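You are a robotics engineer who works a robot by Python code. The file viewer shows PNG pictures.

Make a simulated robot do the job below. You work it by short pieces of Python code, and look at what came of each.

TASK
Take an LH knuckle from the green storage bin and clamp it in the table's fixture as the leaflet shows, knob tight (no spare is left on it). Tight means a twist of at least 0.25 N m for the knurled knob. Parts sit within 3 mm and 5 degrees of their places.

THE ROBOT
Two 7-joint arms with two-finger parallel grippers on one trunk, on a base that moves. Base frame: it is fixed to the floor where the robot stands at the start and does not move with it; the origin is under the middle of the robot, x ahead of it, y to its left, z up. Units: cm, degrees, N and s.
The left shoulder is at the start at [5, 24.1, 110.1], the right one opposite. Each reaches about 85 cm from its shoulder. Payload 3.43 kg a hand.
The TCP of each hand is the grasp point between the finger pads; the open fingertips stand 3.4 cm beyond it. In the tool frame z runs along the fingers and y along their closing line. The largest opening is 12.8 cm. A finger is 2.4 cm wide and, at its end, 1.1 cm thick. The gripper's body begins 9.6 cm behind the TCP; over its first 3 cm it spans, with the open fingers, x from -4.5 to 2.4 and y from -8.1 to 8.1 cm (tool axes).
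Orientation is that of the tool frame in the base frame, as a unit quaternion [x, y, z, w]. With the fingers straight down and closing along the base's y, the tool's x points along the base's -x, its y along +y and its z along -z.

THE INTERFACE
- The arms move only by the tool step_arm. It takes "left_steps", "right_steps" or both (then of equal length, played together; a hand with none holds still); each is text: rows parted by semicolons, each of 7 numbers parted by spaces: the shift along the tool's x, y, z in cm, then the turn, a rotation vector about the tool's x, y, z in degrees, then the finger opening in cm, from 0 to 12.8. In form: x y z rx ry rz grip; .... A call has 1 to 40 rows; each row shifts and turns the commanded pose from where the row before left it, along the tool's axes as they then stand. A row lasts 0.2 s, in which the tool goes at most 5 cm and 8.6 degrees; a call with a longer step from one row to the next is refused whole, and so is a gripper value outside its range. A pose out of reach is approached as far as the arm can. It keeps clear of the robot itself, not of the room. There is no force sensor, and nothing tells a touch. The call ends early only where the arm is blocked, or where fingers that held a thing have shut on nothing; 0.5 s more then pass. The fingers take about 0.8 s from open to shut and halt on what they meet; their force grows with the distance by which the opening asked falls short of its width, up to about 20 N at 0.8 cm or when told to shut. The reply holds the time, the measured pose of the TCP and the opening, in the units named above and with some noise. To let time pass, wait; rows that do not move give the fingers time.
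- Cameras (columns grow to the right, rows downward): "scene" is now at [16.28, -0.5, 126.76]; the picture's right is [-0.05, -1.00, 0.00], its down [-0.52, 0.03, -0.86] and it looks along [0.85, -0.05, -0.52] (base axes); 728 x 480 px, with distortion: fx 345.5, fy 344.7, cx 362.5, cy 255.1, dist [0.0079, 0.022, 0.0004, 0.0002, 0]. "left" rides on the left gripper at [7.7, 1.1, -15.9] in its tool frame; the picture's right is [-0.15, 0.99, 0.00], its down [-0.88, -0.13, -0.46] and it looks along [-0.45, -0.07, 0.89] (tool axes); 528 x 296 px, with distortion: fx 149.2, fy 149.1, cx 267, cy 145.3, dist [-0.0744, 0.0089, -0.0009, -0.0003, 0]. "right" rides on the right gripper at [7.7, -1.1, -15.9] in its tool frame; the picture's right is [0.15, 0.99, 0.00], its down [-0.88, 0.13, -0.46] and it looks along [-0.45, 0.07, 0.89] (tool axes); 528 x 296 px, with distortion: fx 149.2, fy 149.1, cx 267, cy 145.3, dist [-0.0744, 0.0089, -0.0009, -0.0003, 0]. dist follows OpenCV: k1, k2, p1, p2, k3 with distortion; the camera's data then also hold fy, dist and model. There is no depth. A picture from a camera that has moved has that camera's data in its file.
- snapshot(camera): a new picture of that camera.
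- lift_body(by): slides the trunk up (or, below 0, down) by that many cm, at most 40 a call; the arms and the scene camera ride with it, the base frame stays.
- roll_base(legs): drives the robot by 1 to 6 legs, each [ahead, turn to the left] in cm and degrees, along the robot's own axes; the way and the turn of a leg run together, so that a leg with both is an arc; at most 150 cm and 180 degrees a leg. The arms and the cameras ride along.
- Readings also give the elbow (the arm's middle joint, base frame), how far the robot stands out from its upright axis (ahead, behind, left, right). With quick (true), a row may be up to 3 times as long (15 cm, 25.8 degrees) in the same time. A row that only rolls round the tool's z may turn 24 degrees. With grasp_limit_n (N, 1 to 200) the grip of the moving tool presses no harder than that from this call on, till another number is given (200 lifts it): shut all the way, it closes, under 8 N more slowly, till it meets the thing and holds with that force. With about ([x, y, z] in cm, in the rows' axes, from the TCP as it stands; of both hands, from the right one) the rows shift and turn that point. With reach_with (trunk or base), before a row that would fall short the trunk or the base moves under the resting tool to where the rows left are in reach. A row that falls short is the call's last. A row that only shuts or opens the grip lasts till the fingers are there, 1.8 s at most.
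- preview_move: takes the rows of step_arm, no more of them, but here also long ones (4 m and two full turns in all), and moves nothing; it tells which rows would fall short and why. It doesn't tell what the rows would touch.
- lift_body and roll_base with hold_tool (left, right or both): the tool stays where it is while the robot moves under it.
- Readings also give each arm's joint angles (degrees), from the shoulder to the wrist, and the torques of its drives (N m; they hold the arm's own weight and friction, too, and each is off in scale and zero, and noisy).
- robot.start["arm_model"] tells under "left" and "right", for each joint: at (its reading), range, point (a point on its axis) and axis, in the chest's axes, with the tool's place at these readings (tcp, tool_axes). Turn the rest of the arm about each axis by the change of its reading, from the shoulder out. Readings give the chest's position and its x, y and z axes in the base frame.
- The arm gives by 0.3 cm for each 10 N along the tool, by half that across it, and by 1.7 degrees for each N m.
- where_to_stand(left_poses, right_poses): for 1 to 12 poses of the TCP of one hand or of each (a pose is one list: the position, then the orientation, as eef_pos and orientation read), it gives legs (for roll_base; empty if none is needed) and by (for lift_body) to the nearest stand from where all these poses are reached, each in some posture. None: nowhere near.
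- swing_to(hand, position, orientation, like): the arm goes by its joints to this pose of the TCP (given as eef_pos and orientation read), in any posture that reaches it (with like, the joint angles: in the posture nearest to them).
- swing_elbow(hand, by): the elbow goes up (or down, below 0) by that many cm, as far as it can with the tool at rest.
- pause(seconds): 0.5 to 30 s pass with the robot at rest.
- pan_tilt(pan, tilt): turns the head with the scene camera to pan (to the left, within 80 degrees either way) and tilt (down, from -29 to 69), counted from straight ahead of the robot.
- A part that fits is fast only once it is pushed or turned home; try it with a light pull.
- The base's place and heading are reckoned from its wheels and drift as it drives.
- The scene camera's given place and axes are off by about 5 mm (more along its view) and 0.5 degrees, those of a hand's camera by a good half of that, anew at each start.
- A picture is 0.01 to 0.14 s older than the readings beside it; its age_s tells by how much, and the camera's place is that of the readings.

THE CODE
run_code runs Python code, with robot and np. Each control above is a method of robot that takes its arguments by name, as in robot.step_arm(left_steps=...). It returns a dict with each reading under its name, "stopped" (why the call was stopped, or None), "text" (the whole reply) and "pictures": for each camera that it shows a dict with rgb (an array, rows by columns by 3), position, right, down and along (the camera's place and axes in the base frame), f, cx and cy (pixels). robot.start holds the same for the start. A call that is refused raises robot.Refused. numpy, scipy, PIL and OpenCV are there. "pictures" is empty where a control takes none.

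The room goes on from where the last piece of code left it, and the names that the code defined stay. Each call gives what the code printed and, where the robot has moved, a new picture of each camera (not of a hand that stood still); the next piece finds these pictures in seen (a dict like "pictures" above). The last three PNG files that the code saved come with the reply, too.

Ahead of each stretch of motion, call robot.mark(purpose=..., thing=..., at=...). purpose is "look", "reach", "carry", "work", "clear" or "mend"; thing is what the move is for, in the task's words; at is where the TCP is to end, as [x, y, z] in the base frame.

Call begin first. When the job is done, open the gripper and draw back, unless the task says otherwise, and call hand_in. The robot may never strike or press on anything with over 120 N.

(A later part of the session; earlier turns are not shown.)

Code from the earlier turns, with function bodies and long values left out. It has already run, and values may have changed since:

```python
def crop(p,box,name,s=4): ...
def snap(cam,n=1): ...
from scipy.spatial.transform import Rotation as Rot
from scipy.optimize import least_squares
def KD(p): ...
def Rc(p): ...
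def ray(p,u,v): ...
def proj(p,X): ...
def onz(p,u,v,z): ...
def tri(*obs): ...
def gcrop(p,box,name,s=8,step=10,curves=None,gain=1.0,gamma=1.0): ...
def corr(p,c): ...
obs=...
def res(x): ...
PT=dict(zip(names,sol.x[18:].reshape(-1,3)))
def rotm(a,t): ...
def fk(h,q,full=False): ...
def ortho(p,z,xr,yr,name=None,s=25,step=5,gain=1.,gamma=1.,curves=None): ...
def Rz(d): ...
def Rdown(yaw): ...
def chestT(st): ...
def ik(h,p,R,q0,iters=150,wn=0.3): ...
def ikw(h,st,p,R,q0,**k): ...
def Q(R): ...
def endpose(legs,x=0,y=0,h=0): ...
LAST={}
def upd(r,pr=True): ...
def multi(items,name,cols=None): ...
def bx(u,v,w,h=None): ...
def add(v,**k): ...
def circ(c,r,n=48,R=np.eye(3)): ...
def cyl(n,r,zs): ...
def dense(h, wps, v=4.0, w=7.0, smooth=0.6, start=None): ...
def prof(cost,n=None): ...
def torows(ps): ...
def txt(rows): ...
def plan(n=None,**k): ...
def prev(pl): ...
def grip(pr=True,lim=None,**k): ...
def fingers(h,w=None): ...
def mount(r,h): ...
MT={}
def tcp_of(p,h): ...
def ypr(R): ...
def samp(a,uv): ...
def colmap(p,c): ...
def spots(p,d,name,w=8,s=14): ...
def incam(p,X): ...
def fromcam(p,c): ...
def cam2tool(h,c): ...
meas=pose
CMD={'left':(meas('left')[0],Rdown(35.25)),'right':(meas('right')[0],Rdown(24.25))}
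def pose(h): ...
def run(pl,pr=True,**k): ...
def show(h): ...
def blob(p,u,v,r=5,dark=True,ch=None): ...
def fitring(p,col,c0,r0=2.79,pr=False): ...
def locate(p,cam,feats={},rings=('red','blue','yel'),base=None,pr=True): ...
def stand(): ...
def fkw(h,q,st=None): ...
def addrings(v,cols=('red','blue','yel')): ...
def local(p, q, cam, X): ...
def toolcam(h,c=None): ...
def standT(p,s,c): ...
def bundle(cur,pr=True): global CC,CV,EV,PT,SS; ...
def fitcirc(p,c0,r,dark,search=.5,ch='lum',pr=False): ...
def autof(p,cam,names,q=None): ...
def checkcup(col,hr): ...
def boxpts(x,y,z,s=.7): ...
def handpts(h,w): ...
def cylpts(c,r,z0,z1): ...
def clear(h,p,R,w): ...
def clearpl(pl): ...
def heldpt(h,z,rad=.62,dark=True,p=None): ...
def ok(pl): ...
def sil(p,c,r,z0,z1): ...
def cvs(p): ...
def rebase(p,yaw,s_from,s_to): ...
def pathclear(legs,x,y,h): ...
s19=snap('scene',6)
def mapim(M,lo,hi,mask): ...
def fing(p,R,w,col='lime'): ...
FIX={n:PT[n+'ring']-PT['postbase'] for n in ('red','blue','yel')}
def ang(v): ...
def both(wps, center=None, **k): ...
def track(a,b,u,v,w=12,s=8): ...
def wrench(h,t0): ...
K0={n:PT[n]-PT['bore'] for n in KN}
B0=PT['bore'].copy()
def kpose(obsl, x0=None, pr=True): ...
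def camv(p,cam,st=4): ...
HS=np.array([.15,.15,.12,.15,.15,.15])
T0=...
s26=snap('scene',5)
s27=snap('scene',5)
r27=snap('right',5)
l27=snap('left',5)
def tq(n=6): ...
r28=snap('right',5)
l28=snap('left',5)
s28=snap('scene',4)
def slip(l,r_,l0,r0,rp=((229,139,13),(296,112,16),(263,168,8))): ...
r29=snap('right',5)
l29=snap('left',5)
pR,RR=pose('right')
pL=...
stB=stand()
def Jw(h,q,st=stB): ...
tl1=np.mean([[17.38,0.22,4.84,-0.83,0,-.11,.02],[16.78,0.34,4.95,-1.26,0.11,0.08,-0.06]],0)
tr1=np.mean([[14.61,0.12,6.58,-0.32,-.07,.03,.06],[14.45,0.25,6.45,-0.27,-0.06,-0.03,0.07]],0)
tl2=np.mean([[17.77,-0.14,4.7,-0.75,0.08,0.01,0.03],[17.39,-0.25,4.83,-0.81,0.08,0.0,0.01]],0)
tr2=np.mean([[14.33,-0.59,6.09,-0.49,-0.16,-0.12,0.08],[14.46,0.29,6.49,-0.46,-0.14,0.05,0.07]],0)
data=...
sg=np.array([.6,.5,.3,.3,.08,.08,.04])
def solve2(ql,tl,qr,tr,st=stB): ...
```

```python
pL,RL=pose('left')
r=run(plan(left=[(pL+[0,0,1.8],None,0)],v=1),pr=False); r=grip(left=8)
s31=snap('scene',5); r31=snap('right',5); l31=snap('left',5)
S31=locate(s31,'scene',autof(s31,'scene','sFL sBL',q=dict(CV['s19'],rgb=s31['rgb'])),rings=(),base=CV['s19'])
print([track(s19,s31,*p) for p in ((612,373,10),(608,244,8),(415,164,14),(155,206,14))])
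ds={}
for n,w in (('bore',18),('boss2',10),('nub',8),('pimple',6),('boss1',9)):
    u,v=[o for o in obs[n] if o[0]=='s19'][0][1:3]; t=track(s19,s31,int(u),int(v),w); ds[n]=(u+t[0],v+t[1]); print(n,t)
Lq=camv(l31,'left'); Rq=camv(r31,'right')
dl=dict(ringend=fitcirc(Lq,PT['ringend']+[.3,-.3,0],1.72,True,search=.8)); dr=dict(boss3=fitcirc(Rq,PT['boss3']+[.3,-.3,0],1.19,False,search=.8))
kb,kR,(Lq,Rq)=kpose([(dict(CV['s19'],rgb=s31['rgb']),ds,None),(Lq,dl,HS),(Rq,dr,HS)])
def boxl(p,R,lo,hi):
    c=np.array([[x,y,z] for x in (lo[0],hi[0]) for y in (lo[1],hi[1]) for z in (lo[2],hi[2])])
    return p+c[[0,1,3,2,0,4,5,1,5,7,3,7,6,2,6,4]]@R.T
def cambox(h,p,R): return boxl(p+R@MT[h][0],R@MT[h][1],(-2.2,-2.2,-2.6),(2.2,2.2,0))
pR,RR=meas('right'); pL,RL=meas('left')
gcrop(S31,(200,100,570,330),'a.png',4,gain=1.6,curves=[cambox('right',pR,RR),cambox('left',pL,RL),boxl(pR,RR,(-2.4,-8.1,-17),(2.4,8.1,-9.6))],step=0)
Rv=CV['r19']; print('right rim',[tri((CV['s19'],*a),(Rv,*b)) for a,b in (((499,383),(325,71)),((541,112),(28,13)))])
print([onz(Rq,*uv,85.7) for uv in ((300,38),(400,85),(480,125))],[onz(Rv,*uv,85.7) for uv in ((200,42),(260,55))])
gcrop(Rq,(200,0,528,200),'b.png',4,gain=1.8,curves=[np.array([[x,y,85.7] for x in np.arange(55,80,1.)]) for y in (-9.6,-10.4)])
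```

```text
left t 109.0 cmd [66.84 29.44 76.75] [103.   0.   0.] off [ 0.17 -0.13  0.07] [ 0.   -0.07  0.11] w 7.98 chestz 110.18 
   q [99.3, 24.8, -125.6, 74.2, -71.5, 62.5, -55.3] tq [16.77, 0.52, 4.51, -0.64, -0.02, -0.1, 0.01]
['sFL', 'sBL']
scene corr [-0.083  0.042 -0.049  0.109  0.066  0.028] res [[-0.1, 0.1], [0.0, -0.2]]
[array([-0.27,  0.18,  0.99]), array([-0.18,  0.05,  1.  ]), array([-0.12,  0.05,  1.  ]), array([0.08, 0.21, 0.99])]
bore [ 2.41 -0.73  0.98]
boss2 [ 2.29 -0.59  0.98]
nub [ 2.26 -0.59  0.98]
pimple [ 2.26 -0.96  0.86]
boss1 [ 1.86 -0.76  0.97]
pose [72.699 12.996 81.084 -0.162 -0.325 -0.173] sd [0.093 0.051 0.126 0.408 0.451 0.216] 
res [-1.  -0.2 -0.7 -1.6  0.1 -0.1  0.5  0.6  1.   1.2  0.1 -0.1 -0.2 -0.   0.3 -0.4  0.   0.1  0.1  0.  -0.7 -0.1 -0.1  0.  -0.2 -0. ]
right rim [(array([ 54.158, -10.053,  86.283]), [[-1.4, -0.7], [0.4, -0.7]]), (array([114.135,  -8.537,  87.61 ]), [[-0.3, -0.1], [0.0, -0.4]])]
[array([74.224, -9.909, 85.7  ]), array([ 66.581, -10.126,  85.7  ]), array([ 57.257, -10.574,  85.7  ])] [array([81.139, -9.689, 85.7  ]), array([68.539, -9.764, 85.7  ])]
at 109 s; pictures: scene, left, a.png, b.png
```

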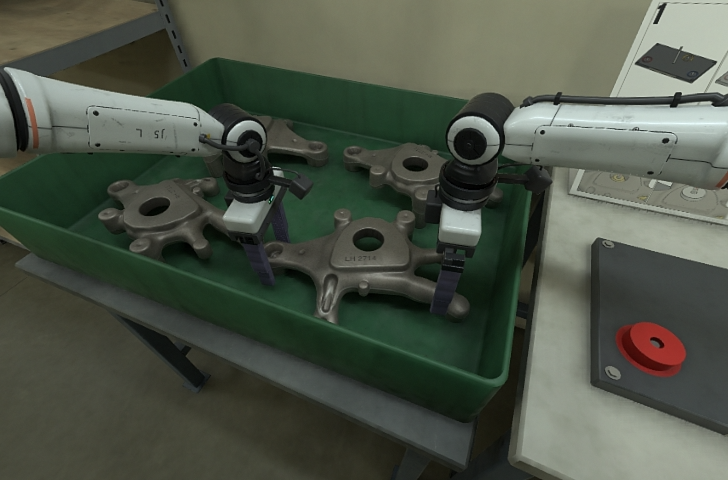

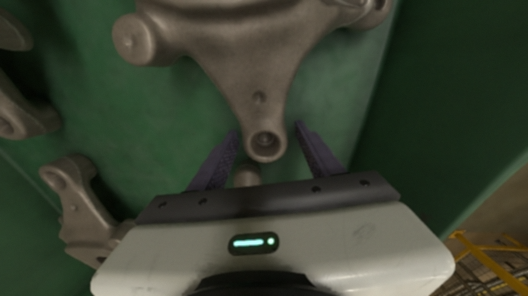

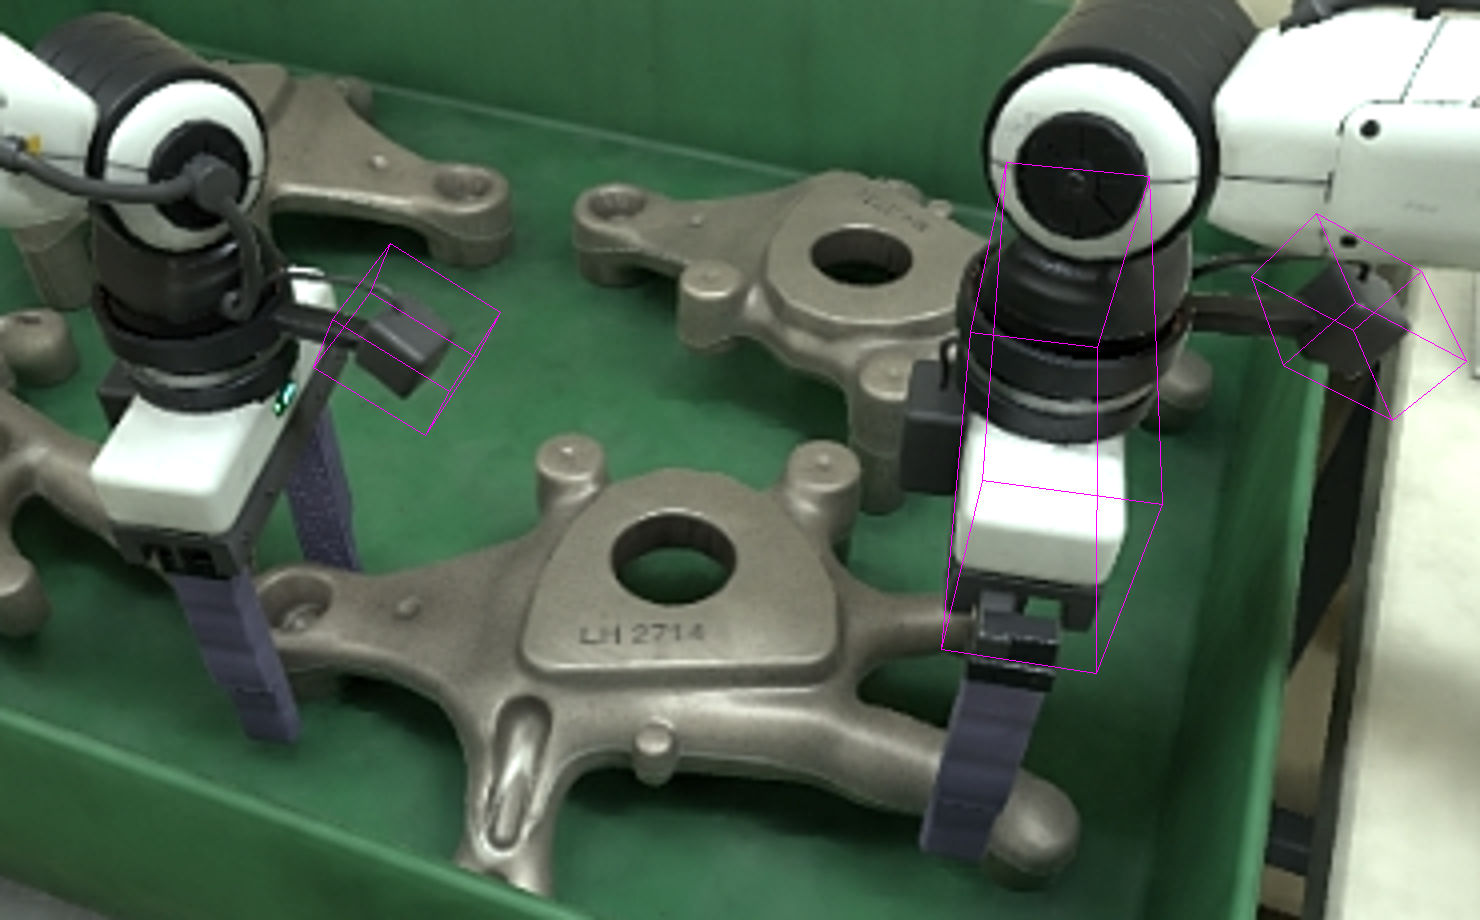

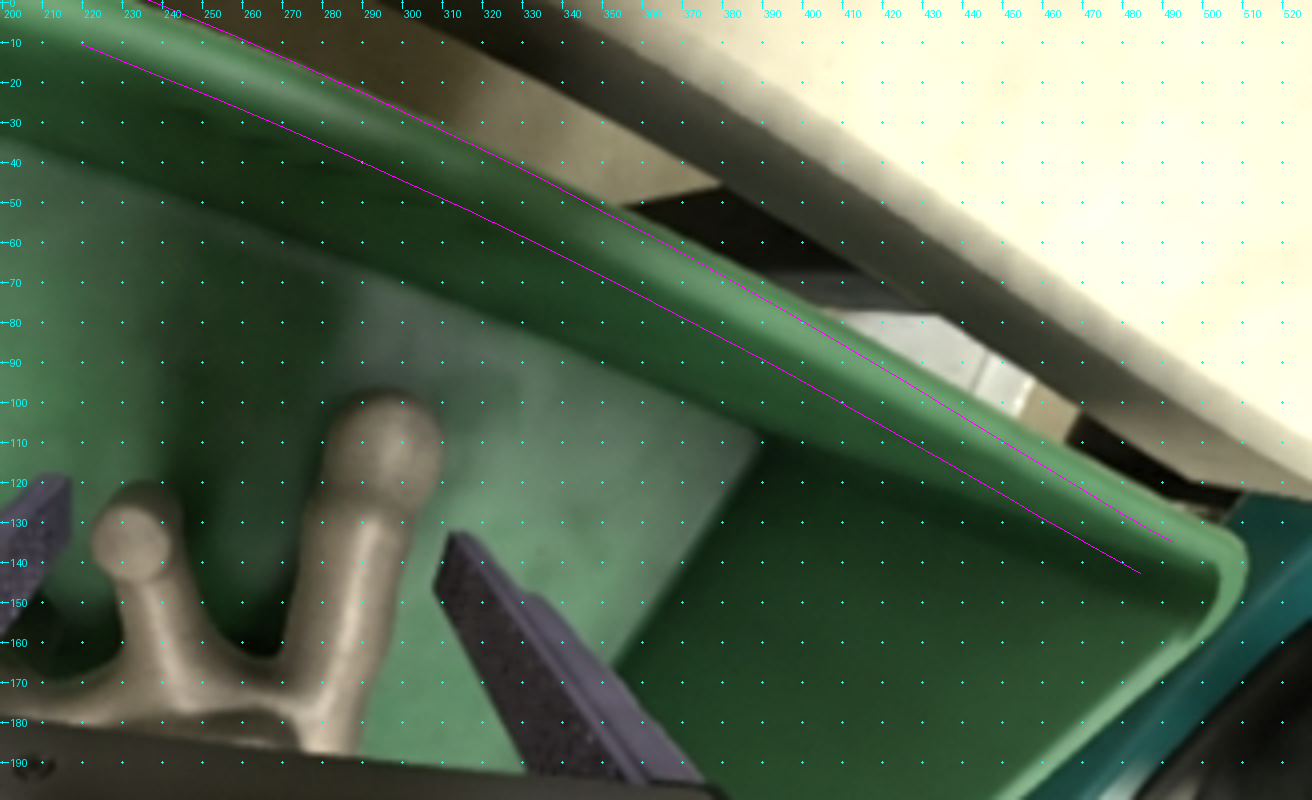

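```python
def Ry(d): return rotm([0,1,0],np.radians(d))
kb3=np.array([kb[0],kb[1],B0[2]]); kR3=Rz(-.17); ring=kb3+kR3@K0['ringend']
gL=np.array([ring[0]-.05,ring[1]+.05,76.55]); RL=Rdown(103)@Ry(28); gR=np.array([71.45,4.1,78.0]); RR=Rdown(93)@Ry(-25)
print(gL,RL[:,2],RR[:,2],(gR+RR@[9.1,-1.1,-15.3]))
for h,p,R in (('left',gL,RL),('right',gR,RR)): print(ikw(h,stand(),p,R,LAST[h+'_joint angles'],wn=0))
pl=plan(left=[(gL+[0,0,.25],Rdown(103)@Ry(20),8),(gL,RL,8)],right=[([72.2,2.8,80.7],Rdown(95)@Ry(-22),12.8),(gR,RR,12.8)],v=1.6,w=5)
robot.mark(purpose="mend",thing="LH knuckle",at=gR.tolist())
if ok(pl):
    r=run(pl)
    r32=snap('right',5); l32=snap('left',5); s32=snap('scene',5); T0={h:np.array(LAST[h+'_joint torques']) for h in CMD}
    ql=dict(toolcam('left'),rgb=l32['rgb']); qr=dict(toolcam('right'),rgb=r32['rgb'])
    multi([(ql,(205,90,325,190),6,dict(gain=2,curves=fing([0,0,1.5],np.eye(3),5.3))),(qr,(185,85,335,190),5,dict(gain=2,curves=fing([0,0,0.3],np.eye(3),10.3)))],'a.png')
    print([track(s31,s32,*p) for p in ((368,238,18),(342,213,10),(363,285,8))])
```

```text
[66.866 29.206 76.55 ] [ 0.106 -0.457 -0.883] [-0.022  0.422 -0.906] [ 73.319 -10.536  88.021]
(array([  87.449,   37.044, -111.476,   66.329,  -52.203,   61.237,  -82.622]), np.float64(7.634226436010033e-16), np.float64(35.52379917333087), array([ 36.414,  41.694, 108.297]))
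(array([ 80.827,  35.036, -97.01 ,  94.224,  87.589, -54.013, -14.362]), np.float64(3.780958456194644e-14), np.float64(49.77573041380589), array([ 65.515, -34.536, 105.721]))
rows [9, 9] every row is in reach
left t 111.3 cmd [66.87 29.21 76.55] [103.  28.  -0.] off [0.03 0.01 0.11] [-0.08 -0.16 -0.07] w 7.98 chestz 110.04 
   q [87.1, 37.5, -110.3, 66.9, -53.2, 61.6, -82.2] tq [16.4, -0.13, 5.39, 0.31, 0.45, -0.14, 0.04]
right t 111.3 cmd [71.45  4.1  78.  ] [ 93. -25.  -0.] off [-0.01  0.13 -0.06] [ 0.07 -0.06 -0.06] w 12.81 chestz 110.04 
   q [81.5, 35.0, -97.7, 94.5, 87.7, -53.5, -13.9] tq [12.49, -0.14, 7.1, 0.13, 0.0, 0.48, 0.01]
[array([-0.03, -0.72,  0.99]), array([-0.05, -0.74,  0.99]), array([-0.01, -0.71,  1.  ])]
at 111 s; pictures: scene, right, left, a.png
```

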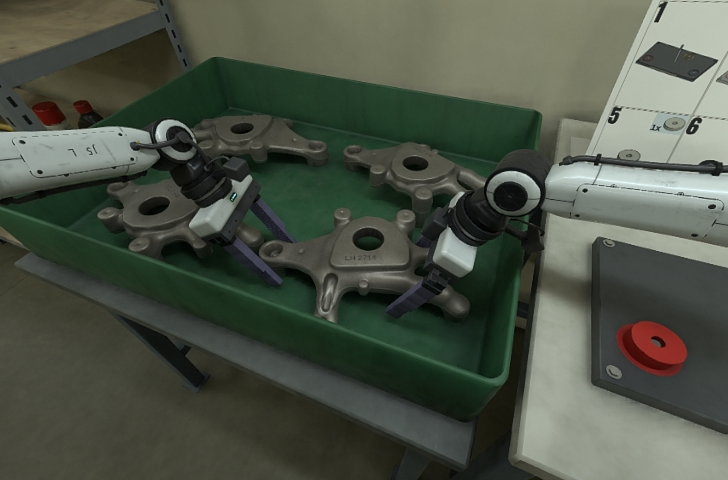

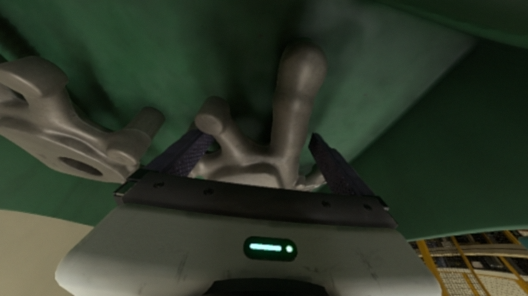

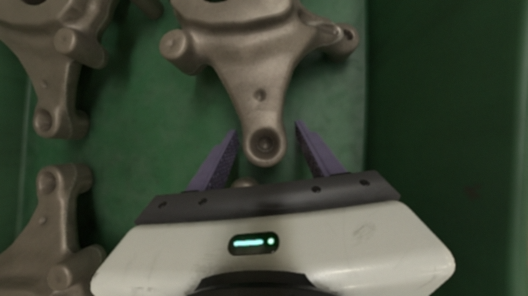

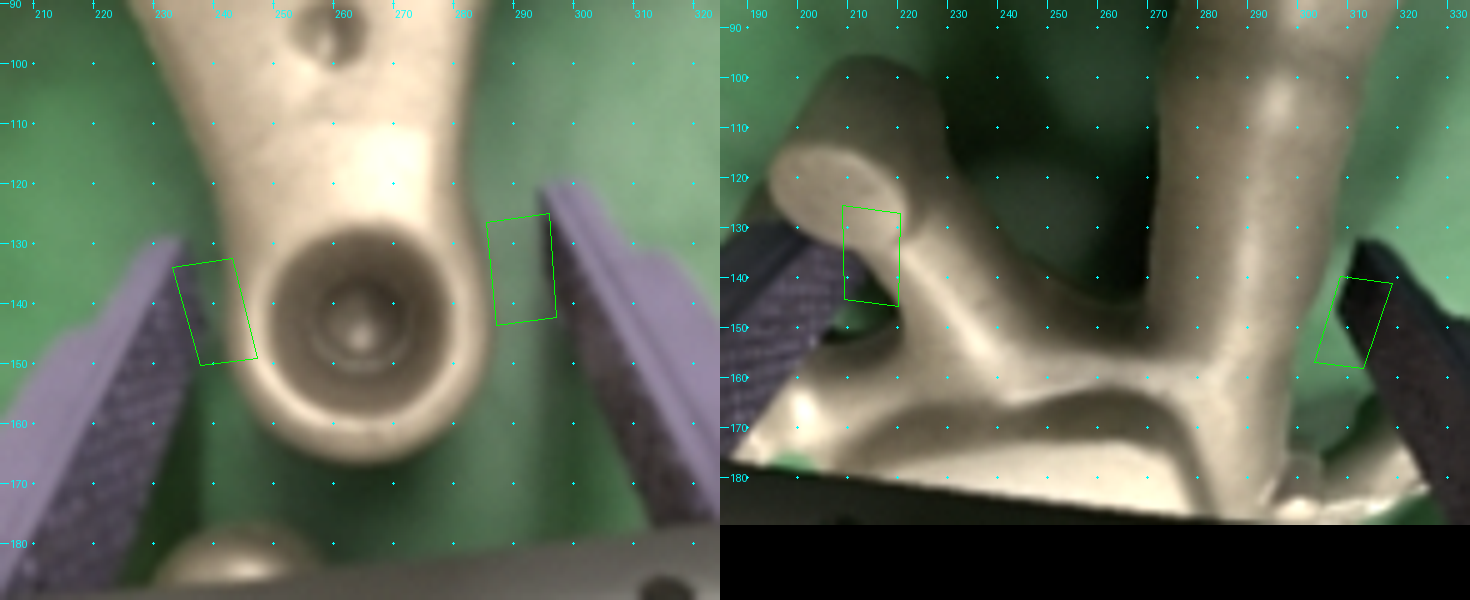

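```python
r=run({'left':[np.array([0,-.12,0,0,0,0,7.]),np.zeros(7)],'right':[np.array([0,-.15,0,0,0,0,12.]),np.zeros(7)]})
print(wrench('left',T0['left']),wrench('right',T0['right']))
r33=snap('right',5); l33=snap('left',5)
pL,RL=pose('left'); pR,RR=pose('right'); u=(pL-pR)*[1,1,0]; u/=np.linalg.norm(u)
r=run(plan(left=[(pL-.5*u+[0,0,.2],None,0)],right=[(pR+.5*u+[0,0,.2],None,0)],v=.3))
print(wrench('left',T0['left']),wrench('right',T0['right']))
r34=snap('right',5); l34=snap('left',5); s34=snap('scene',5)
def slip(l,r_,l0,r0):
    a=[track(l0,l,*p,s=10) for p in ((264,143,17),(259,95,9),(174,46,16),(345,36,12))]; b=[track(r0,r_,*p,s=10) for p in ((210,118,14),(303,68,22),(262,160,12))]
    print('slip L',a,'R',b); return a,b
slip(l34,r34,l33,r33);
```

```text
left t 112.6 cmd [66.98 29.23 76.55] [103.  28.  -0.] off [ 0.08 -0.05  0.12] [-0.15 -0.18 -0.18] w 5.32 chestz 110.03 
   q [87.0, 37.2, -110.1, 66.4, -53.1, 61.8, -82.4] tq [16.66, 0.43, 5.1, 0.48, 0.47, -0.19, 0.01]
right t 112.6 cmd [71.6   4.11 78.  ] [ 93. -25.  -0.] off [-0.12  0.16 -0.02] [-0.13  0.13  1.51] w 10.91 chestz 110.03 
   q [81.4, 34.7, -97.3, 93.5, 89.3, -54.4, -16.8] tq [12.58, 2.01, 7.06, -1.21, 0.14, 0.27, 0.72]
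[-3.33 -0.25  0.51  0.09 -0.73  0.36] [ 1.32 -2.79  0.71  0.23  0.32 -0.65]
left t 113.5 cmd [67.07 28.74 76.75] [103.  28.  -0.] off [-0.02  0.44 -0.11] [-0.01 -0.13 -0.22] w 5.32 chestz 110.16 
   q [88.0, 36.9, -112.1, 66.6, -51.8, 61.0, -82.8] tq [16.45, -4.89, 7.55, 3.29, 2.23, 0.41, 0.07]
right t 113.5 cmd [71.51  4.6  78.2 ] [ 93. -25.  -0.] off [-0.13 -0.32 -0.21] [-0.57  0.38  1.7 ] w 10.86 chestz 110.16 
   q [81.4, 34.4, -97.2, 93.1, 89.5, -54.8, -17.0] tq [14.11, -2.99, 10.2, 0.39, 0.67, 2.58, 0.95]
[ 4.24 -7.24  1.75 -0.35  1.21 -0.63] [-0.58  9.05  1.78 -0.07 -0.   -1.03]
slip L [array([-0.01, -0.03,  1.  ]), array([-0.08,  0.02,  1.  ]), array([-0.38, -0.22,  1.  ]), array([ 0.14, -0.33,  0.99])] R [array([ 0.2 , -0.33,  1.  ]), array([-0.15, -0.47,  1.  ]), array([ 0.04, -0.14,  1.  ])]
at 114 s; pictures: scene, right, left
```

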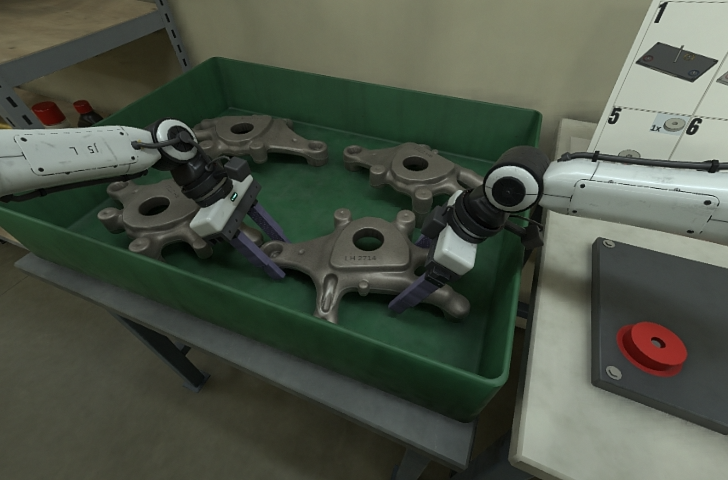

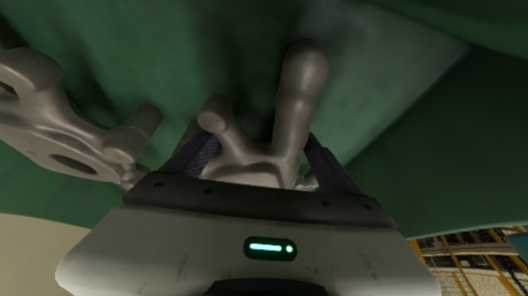

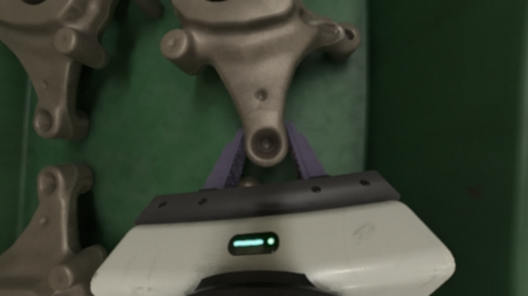

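```python
pR,RR=pose('right')
r=run(plan(right=[(pR+.12*u-[.1,0,0],RR@Rz(-3.5),0)],w=1.5)); show('left')
print(wrench('left',T0['left']),wrench('right',T0['right']))
r35=snap('right',5); l35=snap('left',5); s35=snap('scene',5); slip(l35,r35,l34,r34)
qr=dict(toolcam('right'),rgb=r35['rgb'])
gcrop(qr,(175,85,335,190),'a.png',8,gain=2,curves=fing([0,0,0.3],np.eye(3),LAST['right_width'])+fing([0,0,-2.4],np.eye(3),LAST['right_width'],'red'))
```

```text
right t 114.6 cmd [71.39  4.72 78.2 ] [ 96.9 -25.   -1.6] off [ 0.07 -0.51 -0.24] [-0.82  1.47 -1.02] w 10.77 chestz 110.17 
   q [81.3, 34.3, -97.2, 93.1, 89.2, -54.9, -17.3] tq [14.83, -3.77, 10.44, 1.92, 0.1, 3.0, -0.54]
left t 114.6 cmd [67.07 28.74 76.75] [103.  28.  -0.] off [-0.02  0.43 -0.11] [ 0.05 -0.08 -0.22] w 5.3 chestz 110.17 
   q [88.0, 36.9, -112.1, 66.6, -51.8, 61.0, -82.7] tq [16.88, -4.71, 7.49, 2.95, 2.34, 0.54, -0.01]
[ 5.69 -5.6   1.77 -0.84  1.57 -0.97] [-1.55  6.51  2.07  0.98 -0.59  0.3 ]
slip L [array([-0., -0.,  1.]), array([0.02, 0.02, 1.  ]), array([-0.05, -0.02,  1.  ]), array([ 0.08, -0.08,  1.  ])] R [array([ 0.04, -0.76,  0.99]), array([0.89, 0.46, 1.  ]), array([-0.26,  0.13,  1.  ])]
at 115 s; pictures: scene, a.png
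```

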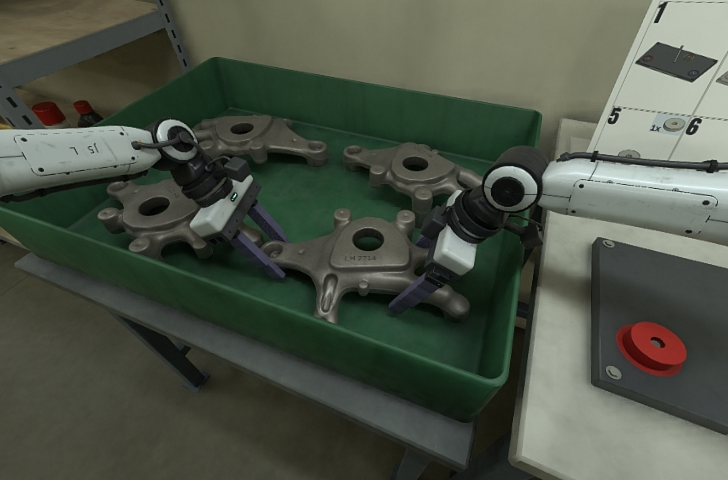

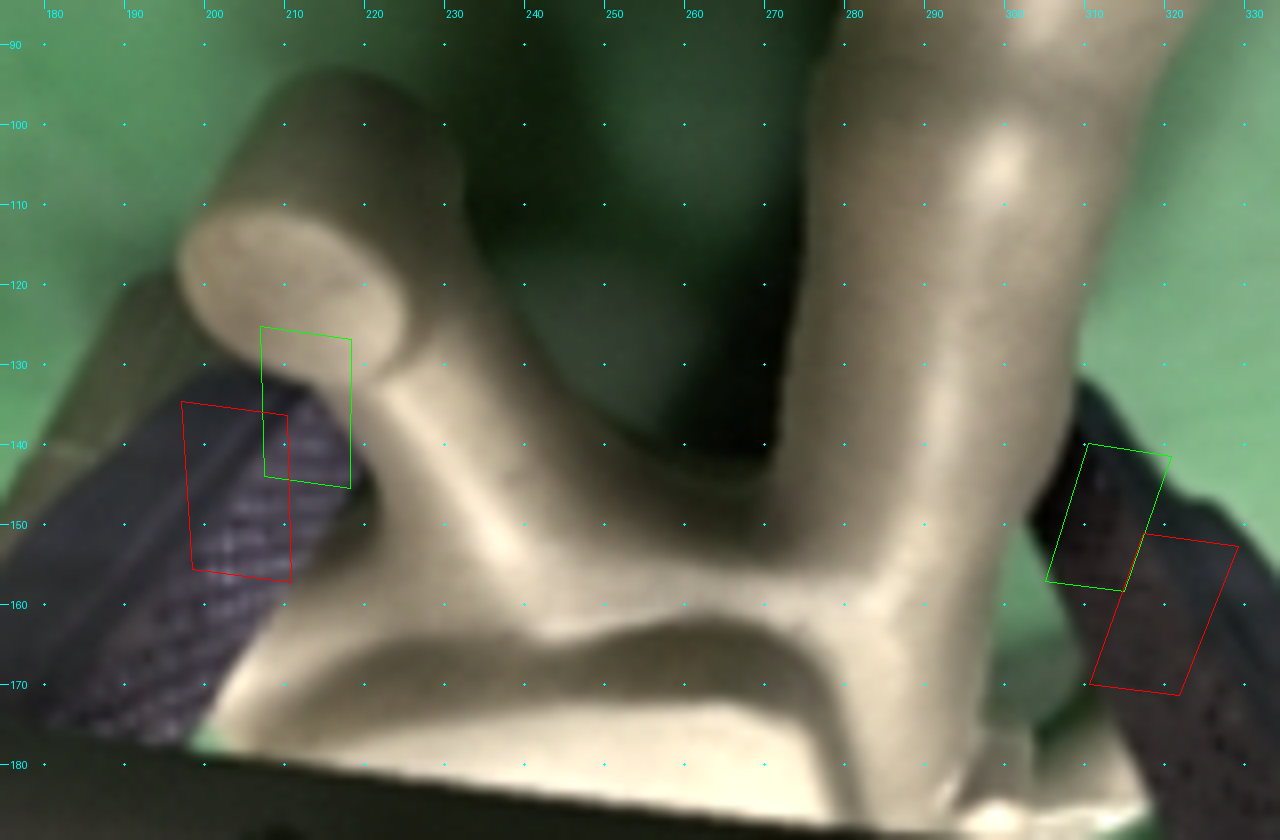

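```python
robot.mark(purpose="carry",thing="LH knuckle",at=[67.3,-50,93.9])
C35={h:pose(h) for h in CMD}; M35={h:meas(h) for h in CMD}
r=run(both([([0,0,3],[0,0,0])],v=.6))
r36=snap('right',5); l36=snap('left',5); s36=snap('scene',5); slip(l36,r36,l35,r35)
def load(): solve2(LAST['left_joint angles'],np.array(LAST['left_joint torques'])-T0['left'],LAST['right_joint angles'],np.array(LAST['right_joint torques'])-T0['right'],stand())
load()
print([track(s35,s36,*p,s=16) for p in ((368,238,18),(342,213,10),(363,285,8),(301,251,6),(405,215,8),(458,308,8))])
multi([(l35,(100,0,390,180),2,dict(gain=1.4,step=20)),(l36,(100,0,390,180),2,dict(gain=1.4,step=20)),(r35,(130,30,420,210),2,dict(gain=1.4,step=20)),(r36,(130,30,420,210),2,dict(gain=1.4,step=20))],'a.png',2)
```

```text
left t 116.4 cmd [67.07 28.74 79.75] [103.  28.  -0.] off [-0.02  0.46 -0.75] [ 0.64  0.11 -0.17] w 5.3 chestz 110.22 
   q [91.1, 38.1, -112.0, 69.2, -52.7, 62.7, -80.1] tq [21.8, -5.04, 10.9, 2.39, 3.11, -0.66, 0.15]
right t 116.4 cmd [71.39  4.72 81.2 ] [ 96.9 -25.   -1.6] off [ 0.23 -0.61 -1.42] [-2.48  0.99 -0.7 ] w 10.64 chestz 110.22 
   q [84.3, 34.2, -97.6, 94.2, 90.3, -57.6, -16.2] tq [22.59, -4.2, 18.67, 3.39, 0.98, 4.78, -0.29]
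slip L [array([-0.06,  0.42,  0.99]), array([0.09, 1.28, 0.99]), array([2.33, 2.09, 0.99]), array([-3.59,  5.01,  0.96])] R [array([ 3.5 , -5.84,  0.98]), array([-3.43, -2.41,  0.98]), array([-0.15, -4.85,  0.98])]
W,com [32.843 70.436 14.448] [1.163 0.394 0.925 0.188 0.613 0.824 0.187 0.08  0.043] 
 L [67.021 29.339 79.24 ] [ 2.478 -8.136 10.918 -0.036  0.169  0.043] 
 R [71.646  4.079 79.92 ] [-2.478  8.136 21.924  0.739 -0.26   0.206] 
 [-0.5  1.5  0.7  1.1 -0.3 -0.1  0.2  0.8 -1.1 -0.5 -1.5  0.4  0.  -0.3]
[array([ 0.71, -5.93,  0.97]), array([-0.33, -7.6 ,  0.98]), array([ 0.32, -4.6 ,  0.99]), array([-2.07, -7.41,  0.94]), array([ 1.11, -5.86,  0.98]), array([ 0.61, -2.05,  0.99])]
at 116 s; pictures: scene, right, left, a.png
```

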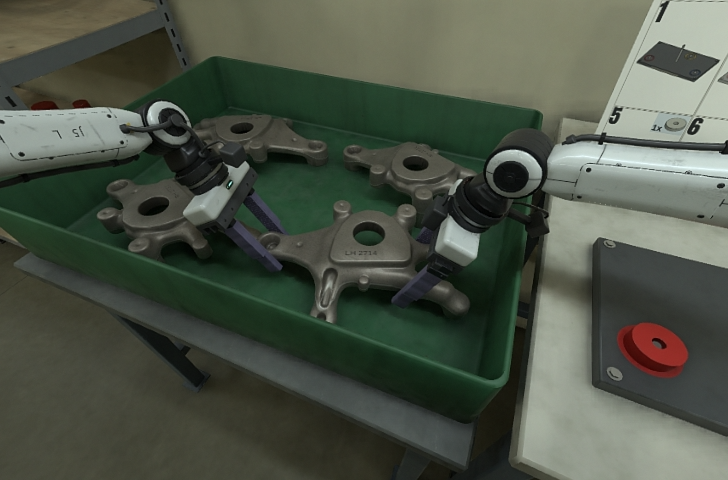

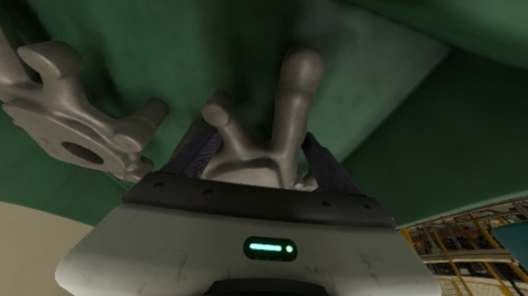

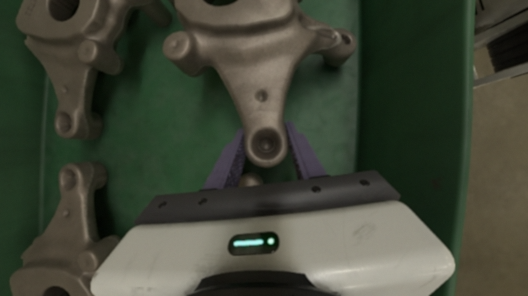

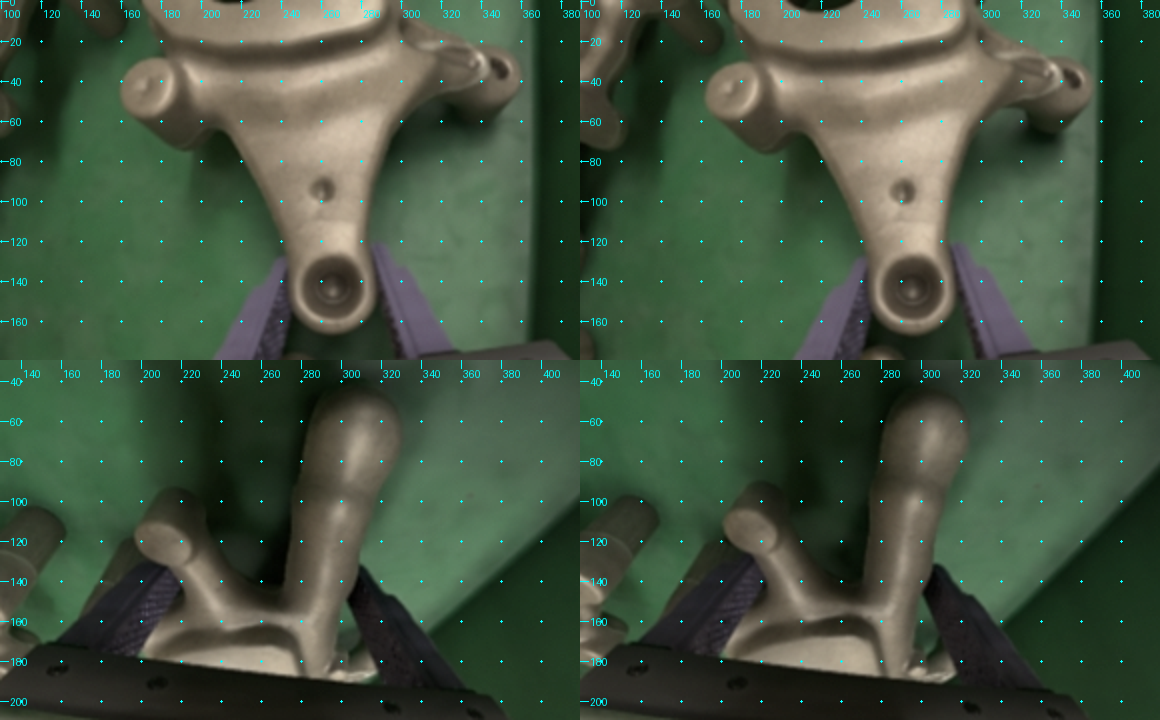

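```python
BG={'a':((612,373,10),PT['sFL'][2]),'b':((608,244,8),PT['sBL'][2]),'c':((415,164,14),81),'d':((242,129,12),81),'e':((317,146,9),77),'f':((657,343,12),88.4),'g':((497,382,10),86.3),'h':((138,244,10),80.4),'i':((572,192,8),85),'j':((352,151,9),77)}
def relocate(s,ref=None):
    ref=ref or CV['s19']; X=[];U=[]
    for n,((u,v,w),z) in BG.items():
        t=track(ref,s,u,v,w)
        if t is not None and t[2]>.93: X.append(onz(ref,u,v,z)); U.append([u+t[0],v+t[1]])
    X=np.array(X);U=np.array(U); q0=dict(ref,rgb=s['rgb'])
    so=least_squares(lambda e:np.r_[((proj(corr(q0,e),X)-U)/.1).ravel(),e/.5],np.zeros(6),loss='soft_l1'); print(len(X),so.x,np.abs(so.fun).max()); return corr(q0,so.x)
def kscene(s,ref,refd,srch=16):
    out={}
    for n,w in (('bore',18),('boss2',9),('nub',7),('pimple',6),('boss1',8)):
        u,v=refd[n][:2]; t=track(ref,s,int(u),int(v),w,srch)
        if t is not None and t[2]>.85: out[n]=(u+t[0],v+t[1])
    return out
D19={n:[o for o in obs[n] if o[0]=='s19'][0][1:3] for n in ('bore','boss2','nub','pimple','boss1')}
def handobs(l,r_,kb,kR):
    Lq=camv(l,'left'); Rq=camv(r_,'right'); P=lambda n:kb+kR@K0[n]
    dl=dict(ringend=fitcirc(Lq,P('ringend'),1.72,True,search=.8),boss2=fitcirc(Lq,P('boss2'),1.5,False,search=.6),fhole=fitcirc(Lq,P('fhole'),.62,True,search=.6)); dr=dict(boss3=fitcirc(Rq,P('boss3'),1.19,False,search=.8))
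    dl={n:v+((.3,) if n=='ringend' else (.9,)) for n,v in dl.items() if v}; dr={n:v+(.5,) for n,v in dr.items() if v}
    return [(Lq,dl,HS),(Rq,dr,HS)]
for s,l,r_,dz,rv in ((s35,l35,r35,0,[0,0,0]),(s36,l36,r36,1.2,[3,-2,0]),(s27,l27,r27,1.6,[3,-2,0])):
    Sq=relocate(s); kb,kR,(Lq,Rq)=kpose([(Sq,kscene(s,s19,D19),None)]+handobs(l,r_,kb3+[0,0,dz],Rot.from_rotvec(rv,degrees=True).as_matrix()))
    print({n:(kb+kR@K0[n]-kb3-kR3@K0[n]).round(2).tolist() for n in K0 if n[0]=='f'})
    print('boss3 in tool',cam2tool('right',incam(Rq,kb+kR@K0['boss3'])),'front contact',cam2tool('right',incam(Rq,kb+kR@[-6.3,-9,-3.8])),'ring',cam2tool('left',incam(Lq,kb+kR@K0['ringend'])))
```

```text
9 [ 0.049 -0.01   0.103 -0.049 -0.011  0.03 ] 3.9139423232029458
pose [72.707 12.978 81.062 -0.274 -0.14  -0.195] sd [0.073 0.041 0.092 0.363 0.338 0.185] 
res [-0.8 -0.2 -0.5 -1.2  0.1 -0.1  1.2  0.3  0.2  1.1  0.1  0.2  0.4 -0.4 -0.5 -0.5 -0.   0.1  0.2 -0.2 -0.2  0.1  0.  -0.1 -0.   0.2  0.  -0.  -0.
 -0. ]
{'fhole': [0.02, -0.04, -0.01], 'footred': [0.04, -0.06, -0.05], 'footblue': [0.02, -0.06, 0.11], 'footyel': [0.03, -0.06, 0.08]}
boss3 in tool [ 3.054 -4.979 -3.389] front contact [-0.032  5.1    0.634] ring [ 0.23   0.058 -0.468]
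9 [ 0.028 -0.164  0.255 -0.184 -0.004  0.027] 3.6662066489645895
pose [72.672 12.861 82.617  2.46  -0.75  -0.019] sd [0.076 0.041 0.093 0.376 0.336 0.188] 
res [-0.9  0.  -0.6 -1.5 -0.1 -0.3  1.7  0.4  0.1  0.8  0.1  0.2  0.5 -0.3 -0.3 -0.4  0.1 -0.1  0.9 -0.3 -0.   0.1  0.2  0.   0.2 -0.3  0.   0.1  0.1
  0. ]
{'fhole': [0.04, 0.05, 1.46], 'footred': [0.04, 0.2, 2.22], 'footblue': [0.14, 0.24, 0.82], 'footyel': [0.1, 0.25, 1.55]}
boss3 in tool [ 3.396 -4.928 -2.589] front contact [0.022 5.118 1.283] ring [ 0.098  0.035 -0.384]
9 [ 0.058 -0.063  0.38  -0.148 -0.019 -0.014] 4.5667135525451386
pose [72.843 12.749 82.819  3.01  -1.987  0.471] sd [0.085 0.043 0.107 0.422 0.445 0.208] 
res [-1.4  0.5 -0.4 -1.2  0.1 -0.5  1.   0.7  0.2  0.8 -0.1  0.3  0.3 -1.3 -0.5  0.2  0.5 -1.5 -1.   0.2 -0.2  0.5 -1.6  0.6 -0.2 -0.2 -0.4 -0.1]
{'fhole': [0.31, -0.13, 1.36], 'footred': [0.25, 0.12, 2.46], 'footblue': [0.65, 0.2, 0.8], 'footyel': [0.48, 0.29, 1.9]}
boss3 in tool [ 0.282 -3.954 -0.475] front contact [-5.321  5.471  2.186] ring [ 0.272  0.053 -0.376]
at 116 s; pictures: none, as the robot has not moved
```

```python
pL,RL=pose('left'); pR,RR=pose('right')
RRn=Rot.from_rotvec([1.0,0,0],degrees=True).as_matrix()@RR
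r=run(plan(left=[(pL-.45*u,None,0)],right=[(pR+.5*u,RRn,0)],v=.3))
r37=snap('right',5); l37=snap('left',5); slip(l37,r37,l36,r36); load()
pL,RL=pose('left'); pR,RR=pose('right')
r=run(plan(left=[(pL+[0,0,2.5],None,0)],right=[(pR+[0,0,3.6],None,0)],v=.8))
r38=snap('right',5); l38=snap('left',5); s38=snap('scene',5); slip(l38,r38,l37,r37); load()
```

```text
left t 117.5 cmd [67.16 28.3  79.75] [103.  28.  -0.] off [-0.08  1.03 -0.84] [ 1.01  0.14 -0.16] w 5.3 chestz 110.22 
   q [91.2, 38.1, -112.1, 69.4, -53.1, 62.5, -79.8] tq [20.66, -9.86, 12.94, 5.01, 4.87, -0.82, 0.26]
right t 117.5 cmd [71.3   5.21 81.2 ] [ 96.9 -25.9  -1.8] off [ 0.21 -0.96 -1.66] [-2.89  0.92 -0.66] w 10.63 chestz 110.22 
   q [83.9, 34.3, -97.4, 94.2, 90.0, -57.1, -16.3] tq [23.46, -7.85, 21.22, 4.72, 1.41, 7.04, 0.01]
slip L [array([-0.  , -0.02,  1.  ]), array([-0.  ,  0.03,  1.  ]), array([-0.04, -0.03,  1.  ]), array([ 0.05, -0.03,  1.  ])] R [array([ 0.05, -0.01,  1.  ]), array([0.11, 0.06, 1.  ]), array([0.08, 0.01, 1.  ])]
W,com [32.896 70.883 15.443] [1.163 0.4   0.92  0.188 0.614 0.824 0.187 0.08  0.043] 
 L [67.029 29.393 79.199] [  3.36  -17.318  11.144  -0.008   0.136   0.2  ] 
 R [71.672  4.2   79.807] [-3.36  17.318 21.752  1.005 -0.374 -0.158] 
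 [ 0.4  2.5  0.1  2.9 -0.4 -0.5  0.5  0.8 -1.  -0.3 -2.8  0.8 -0.  -0.7]
left t 119.4 cmd [67.16 28.3  82.25] [103.  28.  -0.] off [-0.16  1.06 -0.74] [ 1.03  0.26 -0.19] w 5.32 chestz 110.22 
   q [93.8, 38.9, -111.4, 70.8, -53.1, 64.9, -78.1] tq [21.34, -9.0, 12.29, 4.13, 4.5, -0.94, 0.22]
right t 119.4 cmd [71.3   5.21 84.8 ] [ 96.9 -25.9  -1.8] off [ 0.22 -0.95 -1.72] [-3.56  0.7  -0.72] w 10.68 chestz 110.22 
   q [87.1, 34.6, -95.3, 95.8, 92.1, -61.4, -15.2] tq [23.75, -7.52, 21.4, 3.08, 1.53, 6.99, 0.04]
slip L [array([0.27, 0.64, 0.99]), array([0.07, 0.42, 0.98]), array([-2.08, -0.65,  0.97]), array([ 1.31, -2.15,  0.89])] R [array([0.25, 1.6 , 0.99]), array([ 1.06, -2.07,  0.99]), array([-0.19,  0.3 ,  0.99])]
W,com [34.135 70.324 15.548] [1.149 0.372 0.871 0.187 0.618 0.812 0.184 0.079 0.043] 
 L [67.018 29.356 81.738] [  3.093 -15.899  11.068   0.157   0.109   0.186] 
 R [71.481  4.231 83.294] [-3.093 15.899 23.067  1.172 -0.16  -0.118] 
 [-0.4  2.6  1.   3.2 -0.5 -0.3  0.4  0.7  0.6 -0.5 -0.5  0.4  0.  -0.4]
at 119 s; pictures: scene, right, left
```

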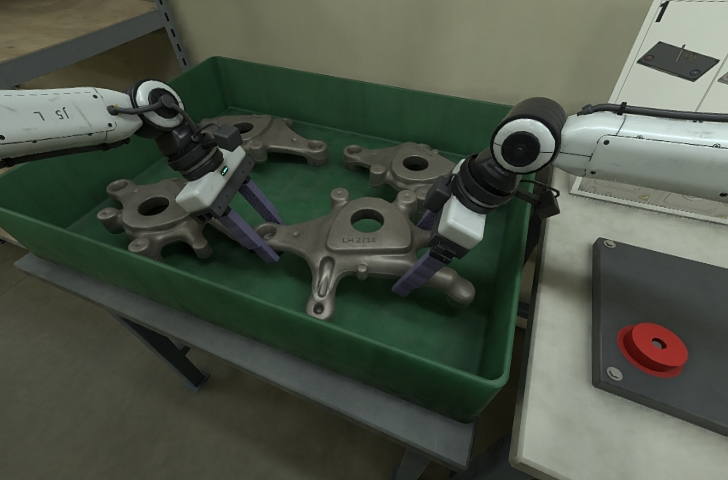

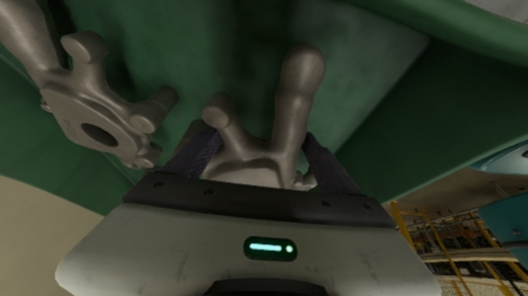

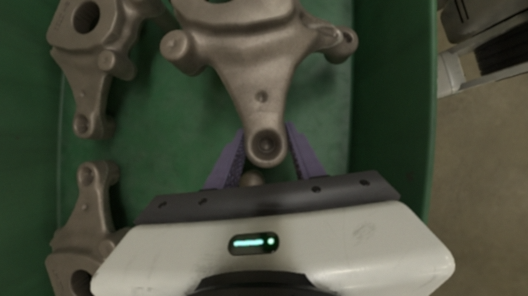

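```python
r=run(both([([0,0,7],[0,0,0])],v=1.5))
r39=snap('right',5); l39=snap('left',5); s39=snap('scene',5); slip(l39,r39,l38,r38); load()
Sq=relocate(s39); kb=kb3+[0,0,11.5]; kR=kR3
def sceneobs(Sq,kb,kR,names='bore boss1 boss2 nub'):
    spec=dict(bore=(2.58,True),boss1=(1.6,False),boss2=(1.5,False),nub=(.65,False)); out={}
    for n in names.split():
        uv=fitcirc(Sq,kb+kR@K0[n],*spec[n],search=.9)
        if uv: out[n]=uv+(.25 if n=='bore' else .7,)
    return out
kb,kR,(Lq,Rq)=kpose([(Sq,sceneobs(Sq,kb,kR),None)]+handobs(l39,r39,kb,kR))
def kcv(kb,kR): return [circ(kb+kR@K0[n],r_,R=kR) for n,r_ in (('bore',2.58),('boss1',1.6),('boss2',1.5),('boss3',1.19),('nub',.65),('ringend',1.72),('fhole',.62))]+[(circ(kb+kR@K0['foot'+n],1.6,R=kR),'lime') for n in FIX]
gcrop(Sq,(220,130,510,320),'a.png',5,gain=1.5,curves=kcv(kb,kR))
kT=PT['postbase']*[1,1,0]+[0,0,PT['redring'][2]+1.75-K0['footred'][2]]; kRT=Rz(-4.42); print('target',kT)
st=stand()
for hd in (-10,-18,-25):
  for cz in (110.2,120):
    out=[]
    for h in CMD:
        p,R=pose(h); q=LAST[h+'_joint angles']
        for dz in (13,0):
            A=kRT@kR.T; q,e,mg,el=ikw(h,(st[0],st[1],hd,cz),kT+[0,0,dz]+A@(p-kb),A@R,q,wn=.05); out.append((h[0],dz,q.round(0).tolist(),round(e,1)))
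    print(hd,cz,*out,sep='\n   ')
```

```text
left t 121.2 cmd [67.16 28.3  89.25] [103.  28.  -0.] off [-0.    1.03 -0.87] [ 1.31  0.19 -0.13] w 5.32 chestz 110.25 
   q [101.0, 40.0, -110.0, 72.6, -52.0, 71.4, -74.3] tq [21.15, -9.18, 12.79, 3.86, 5.05, -1.47, 0.23]
right t 121.2 cmd [71.3   5.21 91.8 ] [ 96.9 -25.9  -1.8] off [ 0.35 -0.99 -1.57] [-3.6   0.73 -0.66] w 10.68 chestz 110.25 
   q [93.9, 34.9, -91.7, 96.2, 98.3, -68.1, -14.8] tq [23.57, -7.33, 21.24, 1.03, 1.64, 7.4, 0.04]
slip L [array([0.03, 0.09, 1.  ]), array([-0.05,  0.1 ,  1.  ]), array([-0.98, -0.39,  0.81]), array([ 0.42, -0.05,  0.93])] R [array([ 0.3 , -0.35,  0.99]), array([ 0.28, -0.67,  0.99]), array([-0.18,  0.02,  1.  ])]
W,com [33.323 71.103 15.182] [1.13  0.381 0.876 0.186 0.617 0.791 0.178 0.078 0.042] 
 L [67.025 29.4   88.676] [  3.407 -17.474  10.772  -0.043  -0.032   0.235] 
 R [71.566  4.316 90.426] [-3.407 17.474 22.551  1.268 -0.243 -0.174] 
 [-0.   2.8  0.8  3.1 -0.4 -0.2  0.3  0.7  1.1 -0.4  1.4  0.   0.1  0. ]
7 [ 0.005 -0.201  0.217 -0.201  0.012  0.027] 1.9950732519168923
pose [72.727 13.301 92.469 -0.095 -1.637 -0.15 ] sd [0.101 0.051 0.091 0.623 0.441 0.262] 
res [-0.2 -0.4  0.2 -0.1  0.   0.4  0.   0.2 -0.1  0.2  1.  -0.4 -0.4 -0.3  0.  -0.2  0.6 -0.2  0.4 -0.1  0.1  0.2  0.1 -0.6 -0.1  0.1  0.   0.1]
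target [ 69.198 -41.261  96.953]
-10
   110.2
   ('l', 13, [125.0, 10.0, -102.0, 86.0, -54.0, 61.0, -0.0], np.float64(0.0))
   ('l', 0, [113.0, 11.0, -108.0, 94.0, -70.0, 48.0, 7.0], np.float64(0.0))
   ('r', 13, [115.0, 47.0, -95.0, 55.0, 125.0, -110.0, -84.0], np.float64(0.0))
   ('r', 0, [103.0, 55.0, -98.0, 68.0, 122.0, -94.0, -86.0], np.float64(0.0))
-10
   120
   ('l', 13, [118.0, 11.0, -108.0, 93.0, -64.0, 49.0, 5.0], np.float64(0.0))
   ('l', 0, [102.0, 9.0, -114.0, 94.0, -83.0, 41.0, 12.0], np.float64(0.0))
   ('r', 13, [102.0, 54.0, -90.0, 66.0, 119.0, -100.0, -84.0], np.float64(0.0))
   ('r', 0, [89.0, 56.0, -92.0, 70.0, 117.0, -86.0, -90.0], np.float64(0.0))
-18
   110.2
   ('l', 13, [127.0, 20.0, -105.0, 94.0, -57.0, 60.0, 6.0], np.float64(0.0))
   ('l', 0, [114.0, 21.0, -110.0, 103.0, -75.0, 48.0, 15.0], np.float64(0.0))
   ('r', 13, [112.0, 30.0, -94.0, 39.0, 125.0, -112.0, -91.0], np.float64(0.0))
   ('r', 0, [101.0, 39.0, -96.0, 56.0, 123.0, -96.0, -91.0], np.float64(0.0))
-18
   120
   ('l', 13, [120.0, 21.0, -111.0, 102.0, -68.0, 49.0, 12.0], np.float64(0.0))
   ('l', 0, [104.0, 19.0, -115.0, 103.0, -90.0, 41.0, 22.0], np.float64(0.0))
   ('r', 13, [101.0, 38.0, -90.0, 54.0, 120.0, -101.0, -89.0], np.float64(0.0))
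   ('r', 0, [88.0, 40.0, -92.0, 58.0, 117.0, -88.0, -93.0], np.float64(0.0))
-25
   110.2
   ('l', 13, [129.0, 29.0, -106.0, 101.0, -60.0, 61.0, 12.0], np.float64(0.0))
   ('l', 0, [115.0, 31.0, -111.0, 110.0, -80.0, 50.0, 22.0], np.float64(0.0))
   ('r', 13, [110.0, 12.0, -94.0, 16.0, 122.0, -114.0, -101.0], np.float64(1.5))
   ('r', 0, [99.0, 24.0, -95.0, 41.0, 123.0, -99.0, -96.0], np.float64(0.0))
-25
   120
   ('l', 13, [122.0, 30.0, -113.0, 109.0, -73.0, 50.0, 18.0], np.float64(0.0))
   ('l', 0, [104.0, 29.0, -116.0, 110.0, -97.0, 43.0, 29.0], np.float64(0.0))
   ('r', 13, [100.0, 23.0, -90.0, 38.0, 119.0, -104.0, -96.0], np.float64(0.0))
   ('r', 0, [88.0, 25.0, -92.0, 44.0, 117.0, -91.0, -99.0], np.float64(0.0))
at 121 s; pictures: scene, right, left, a.png
```

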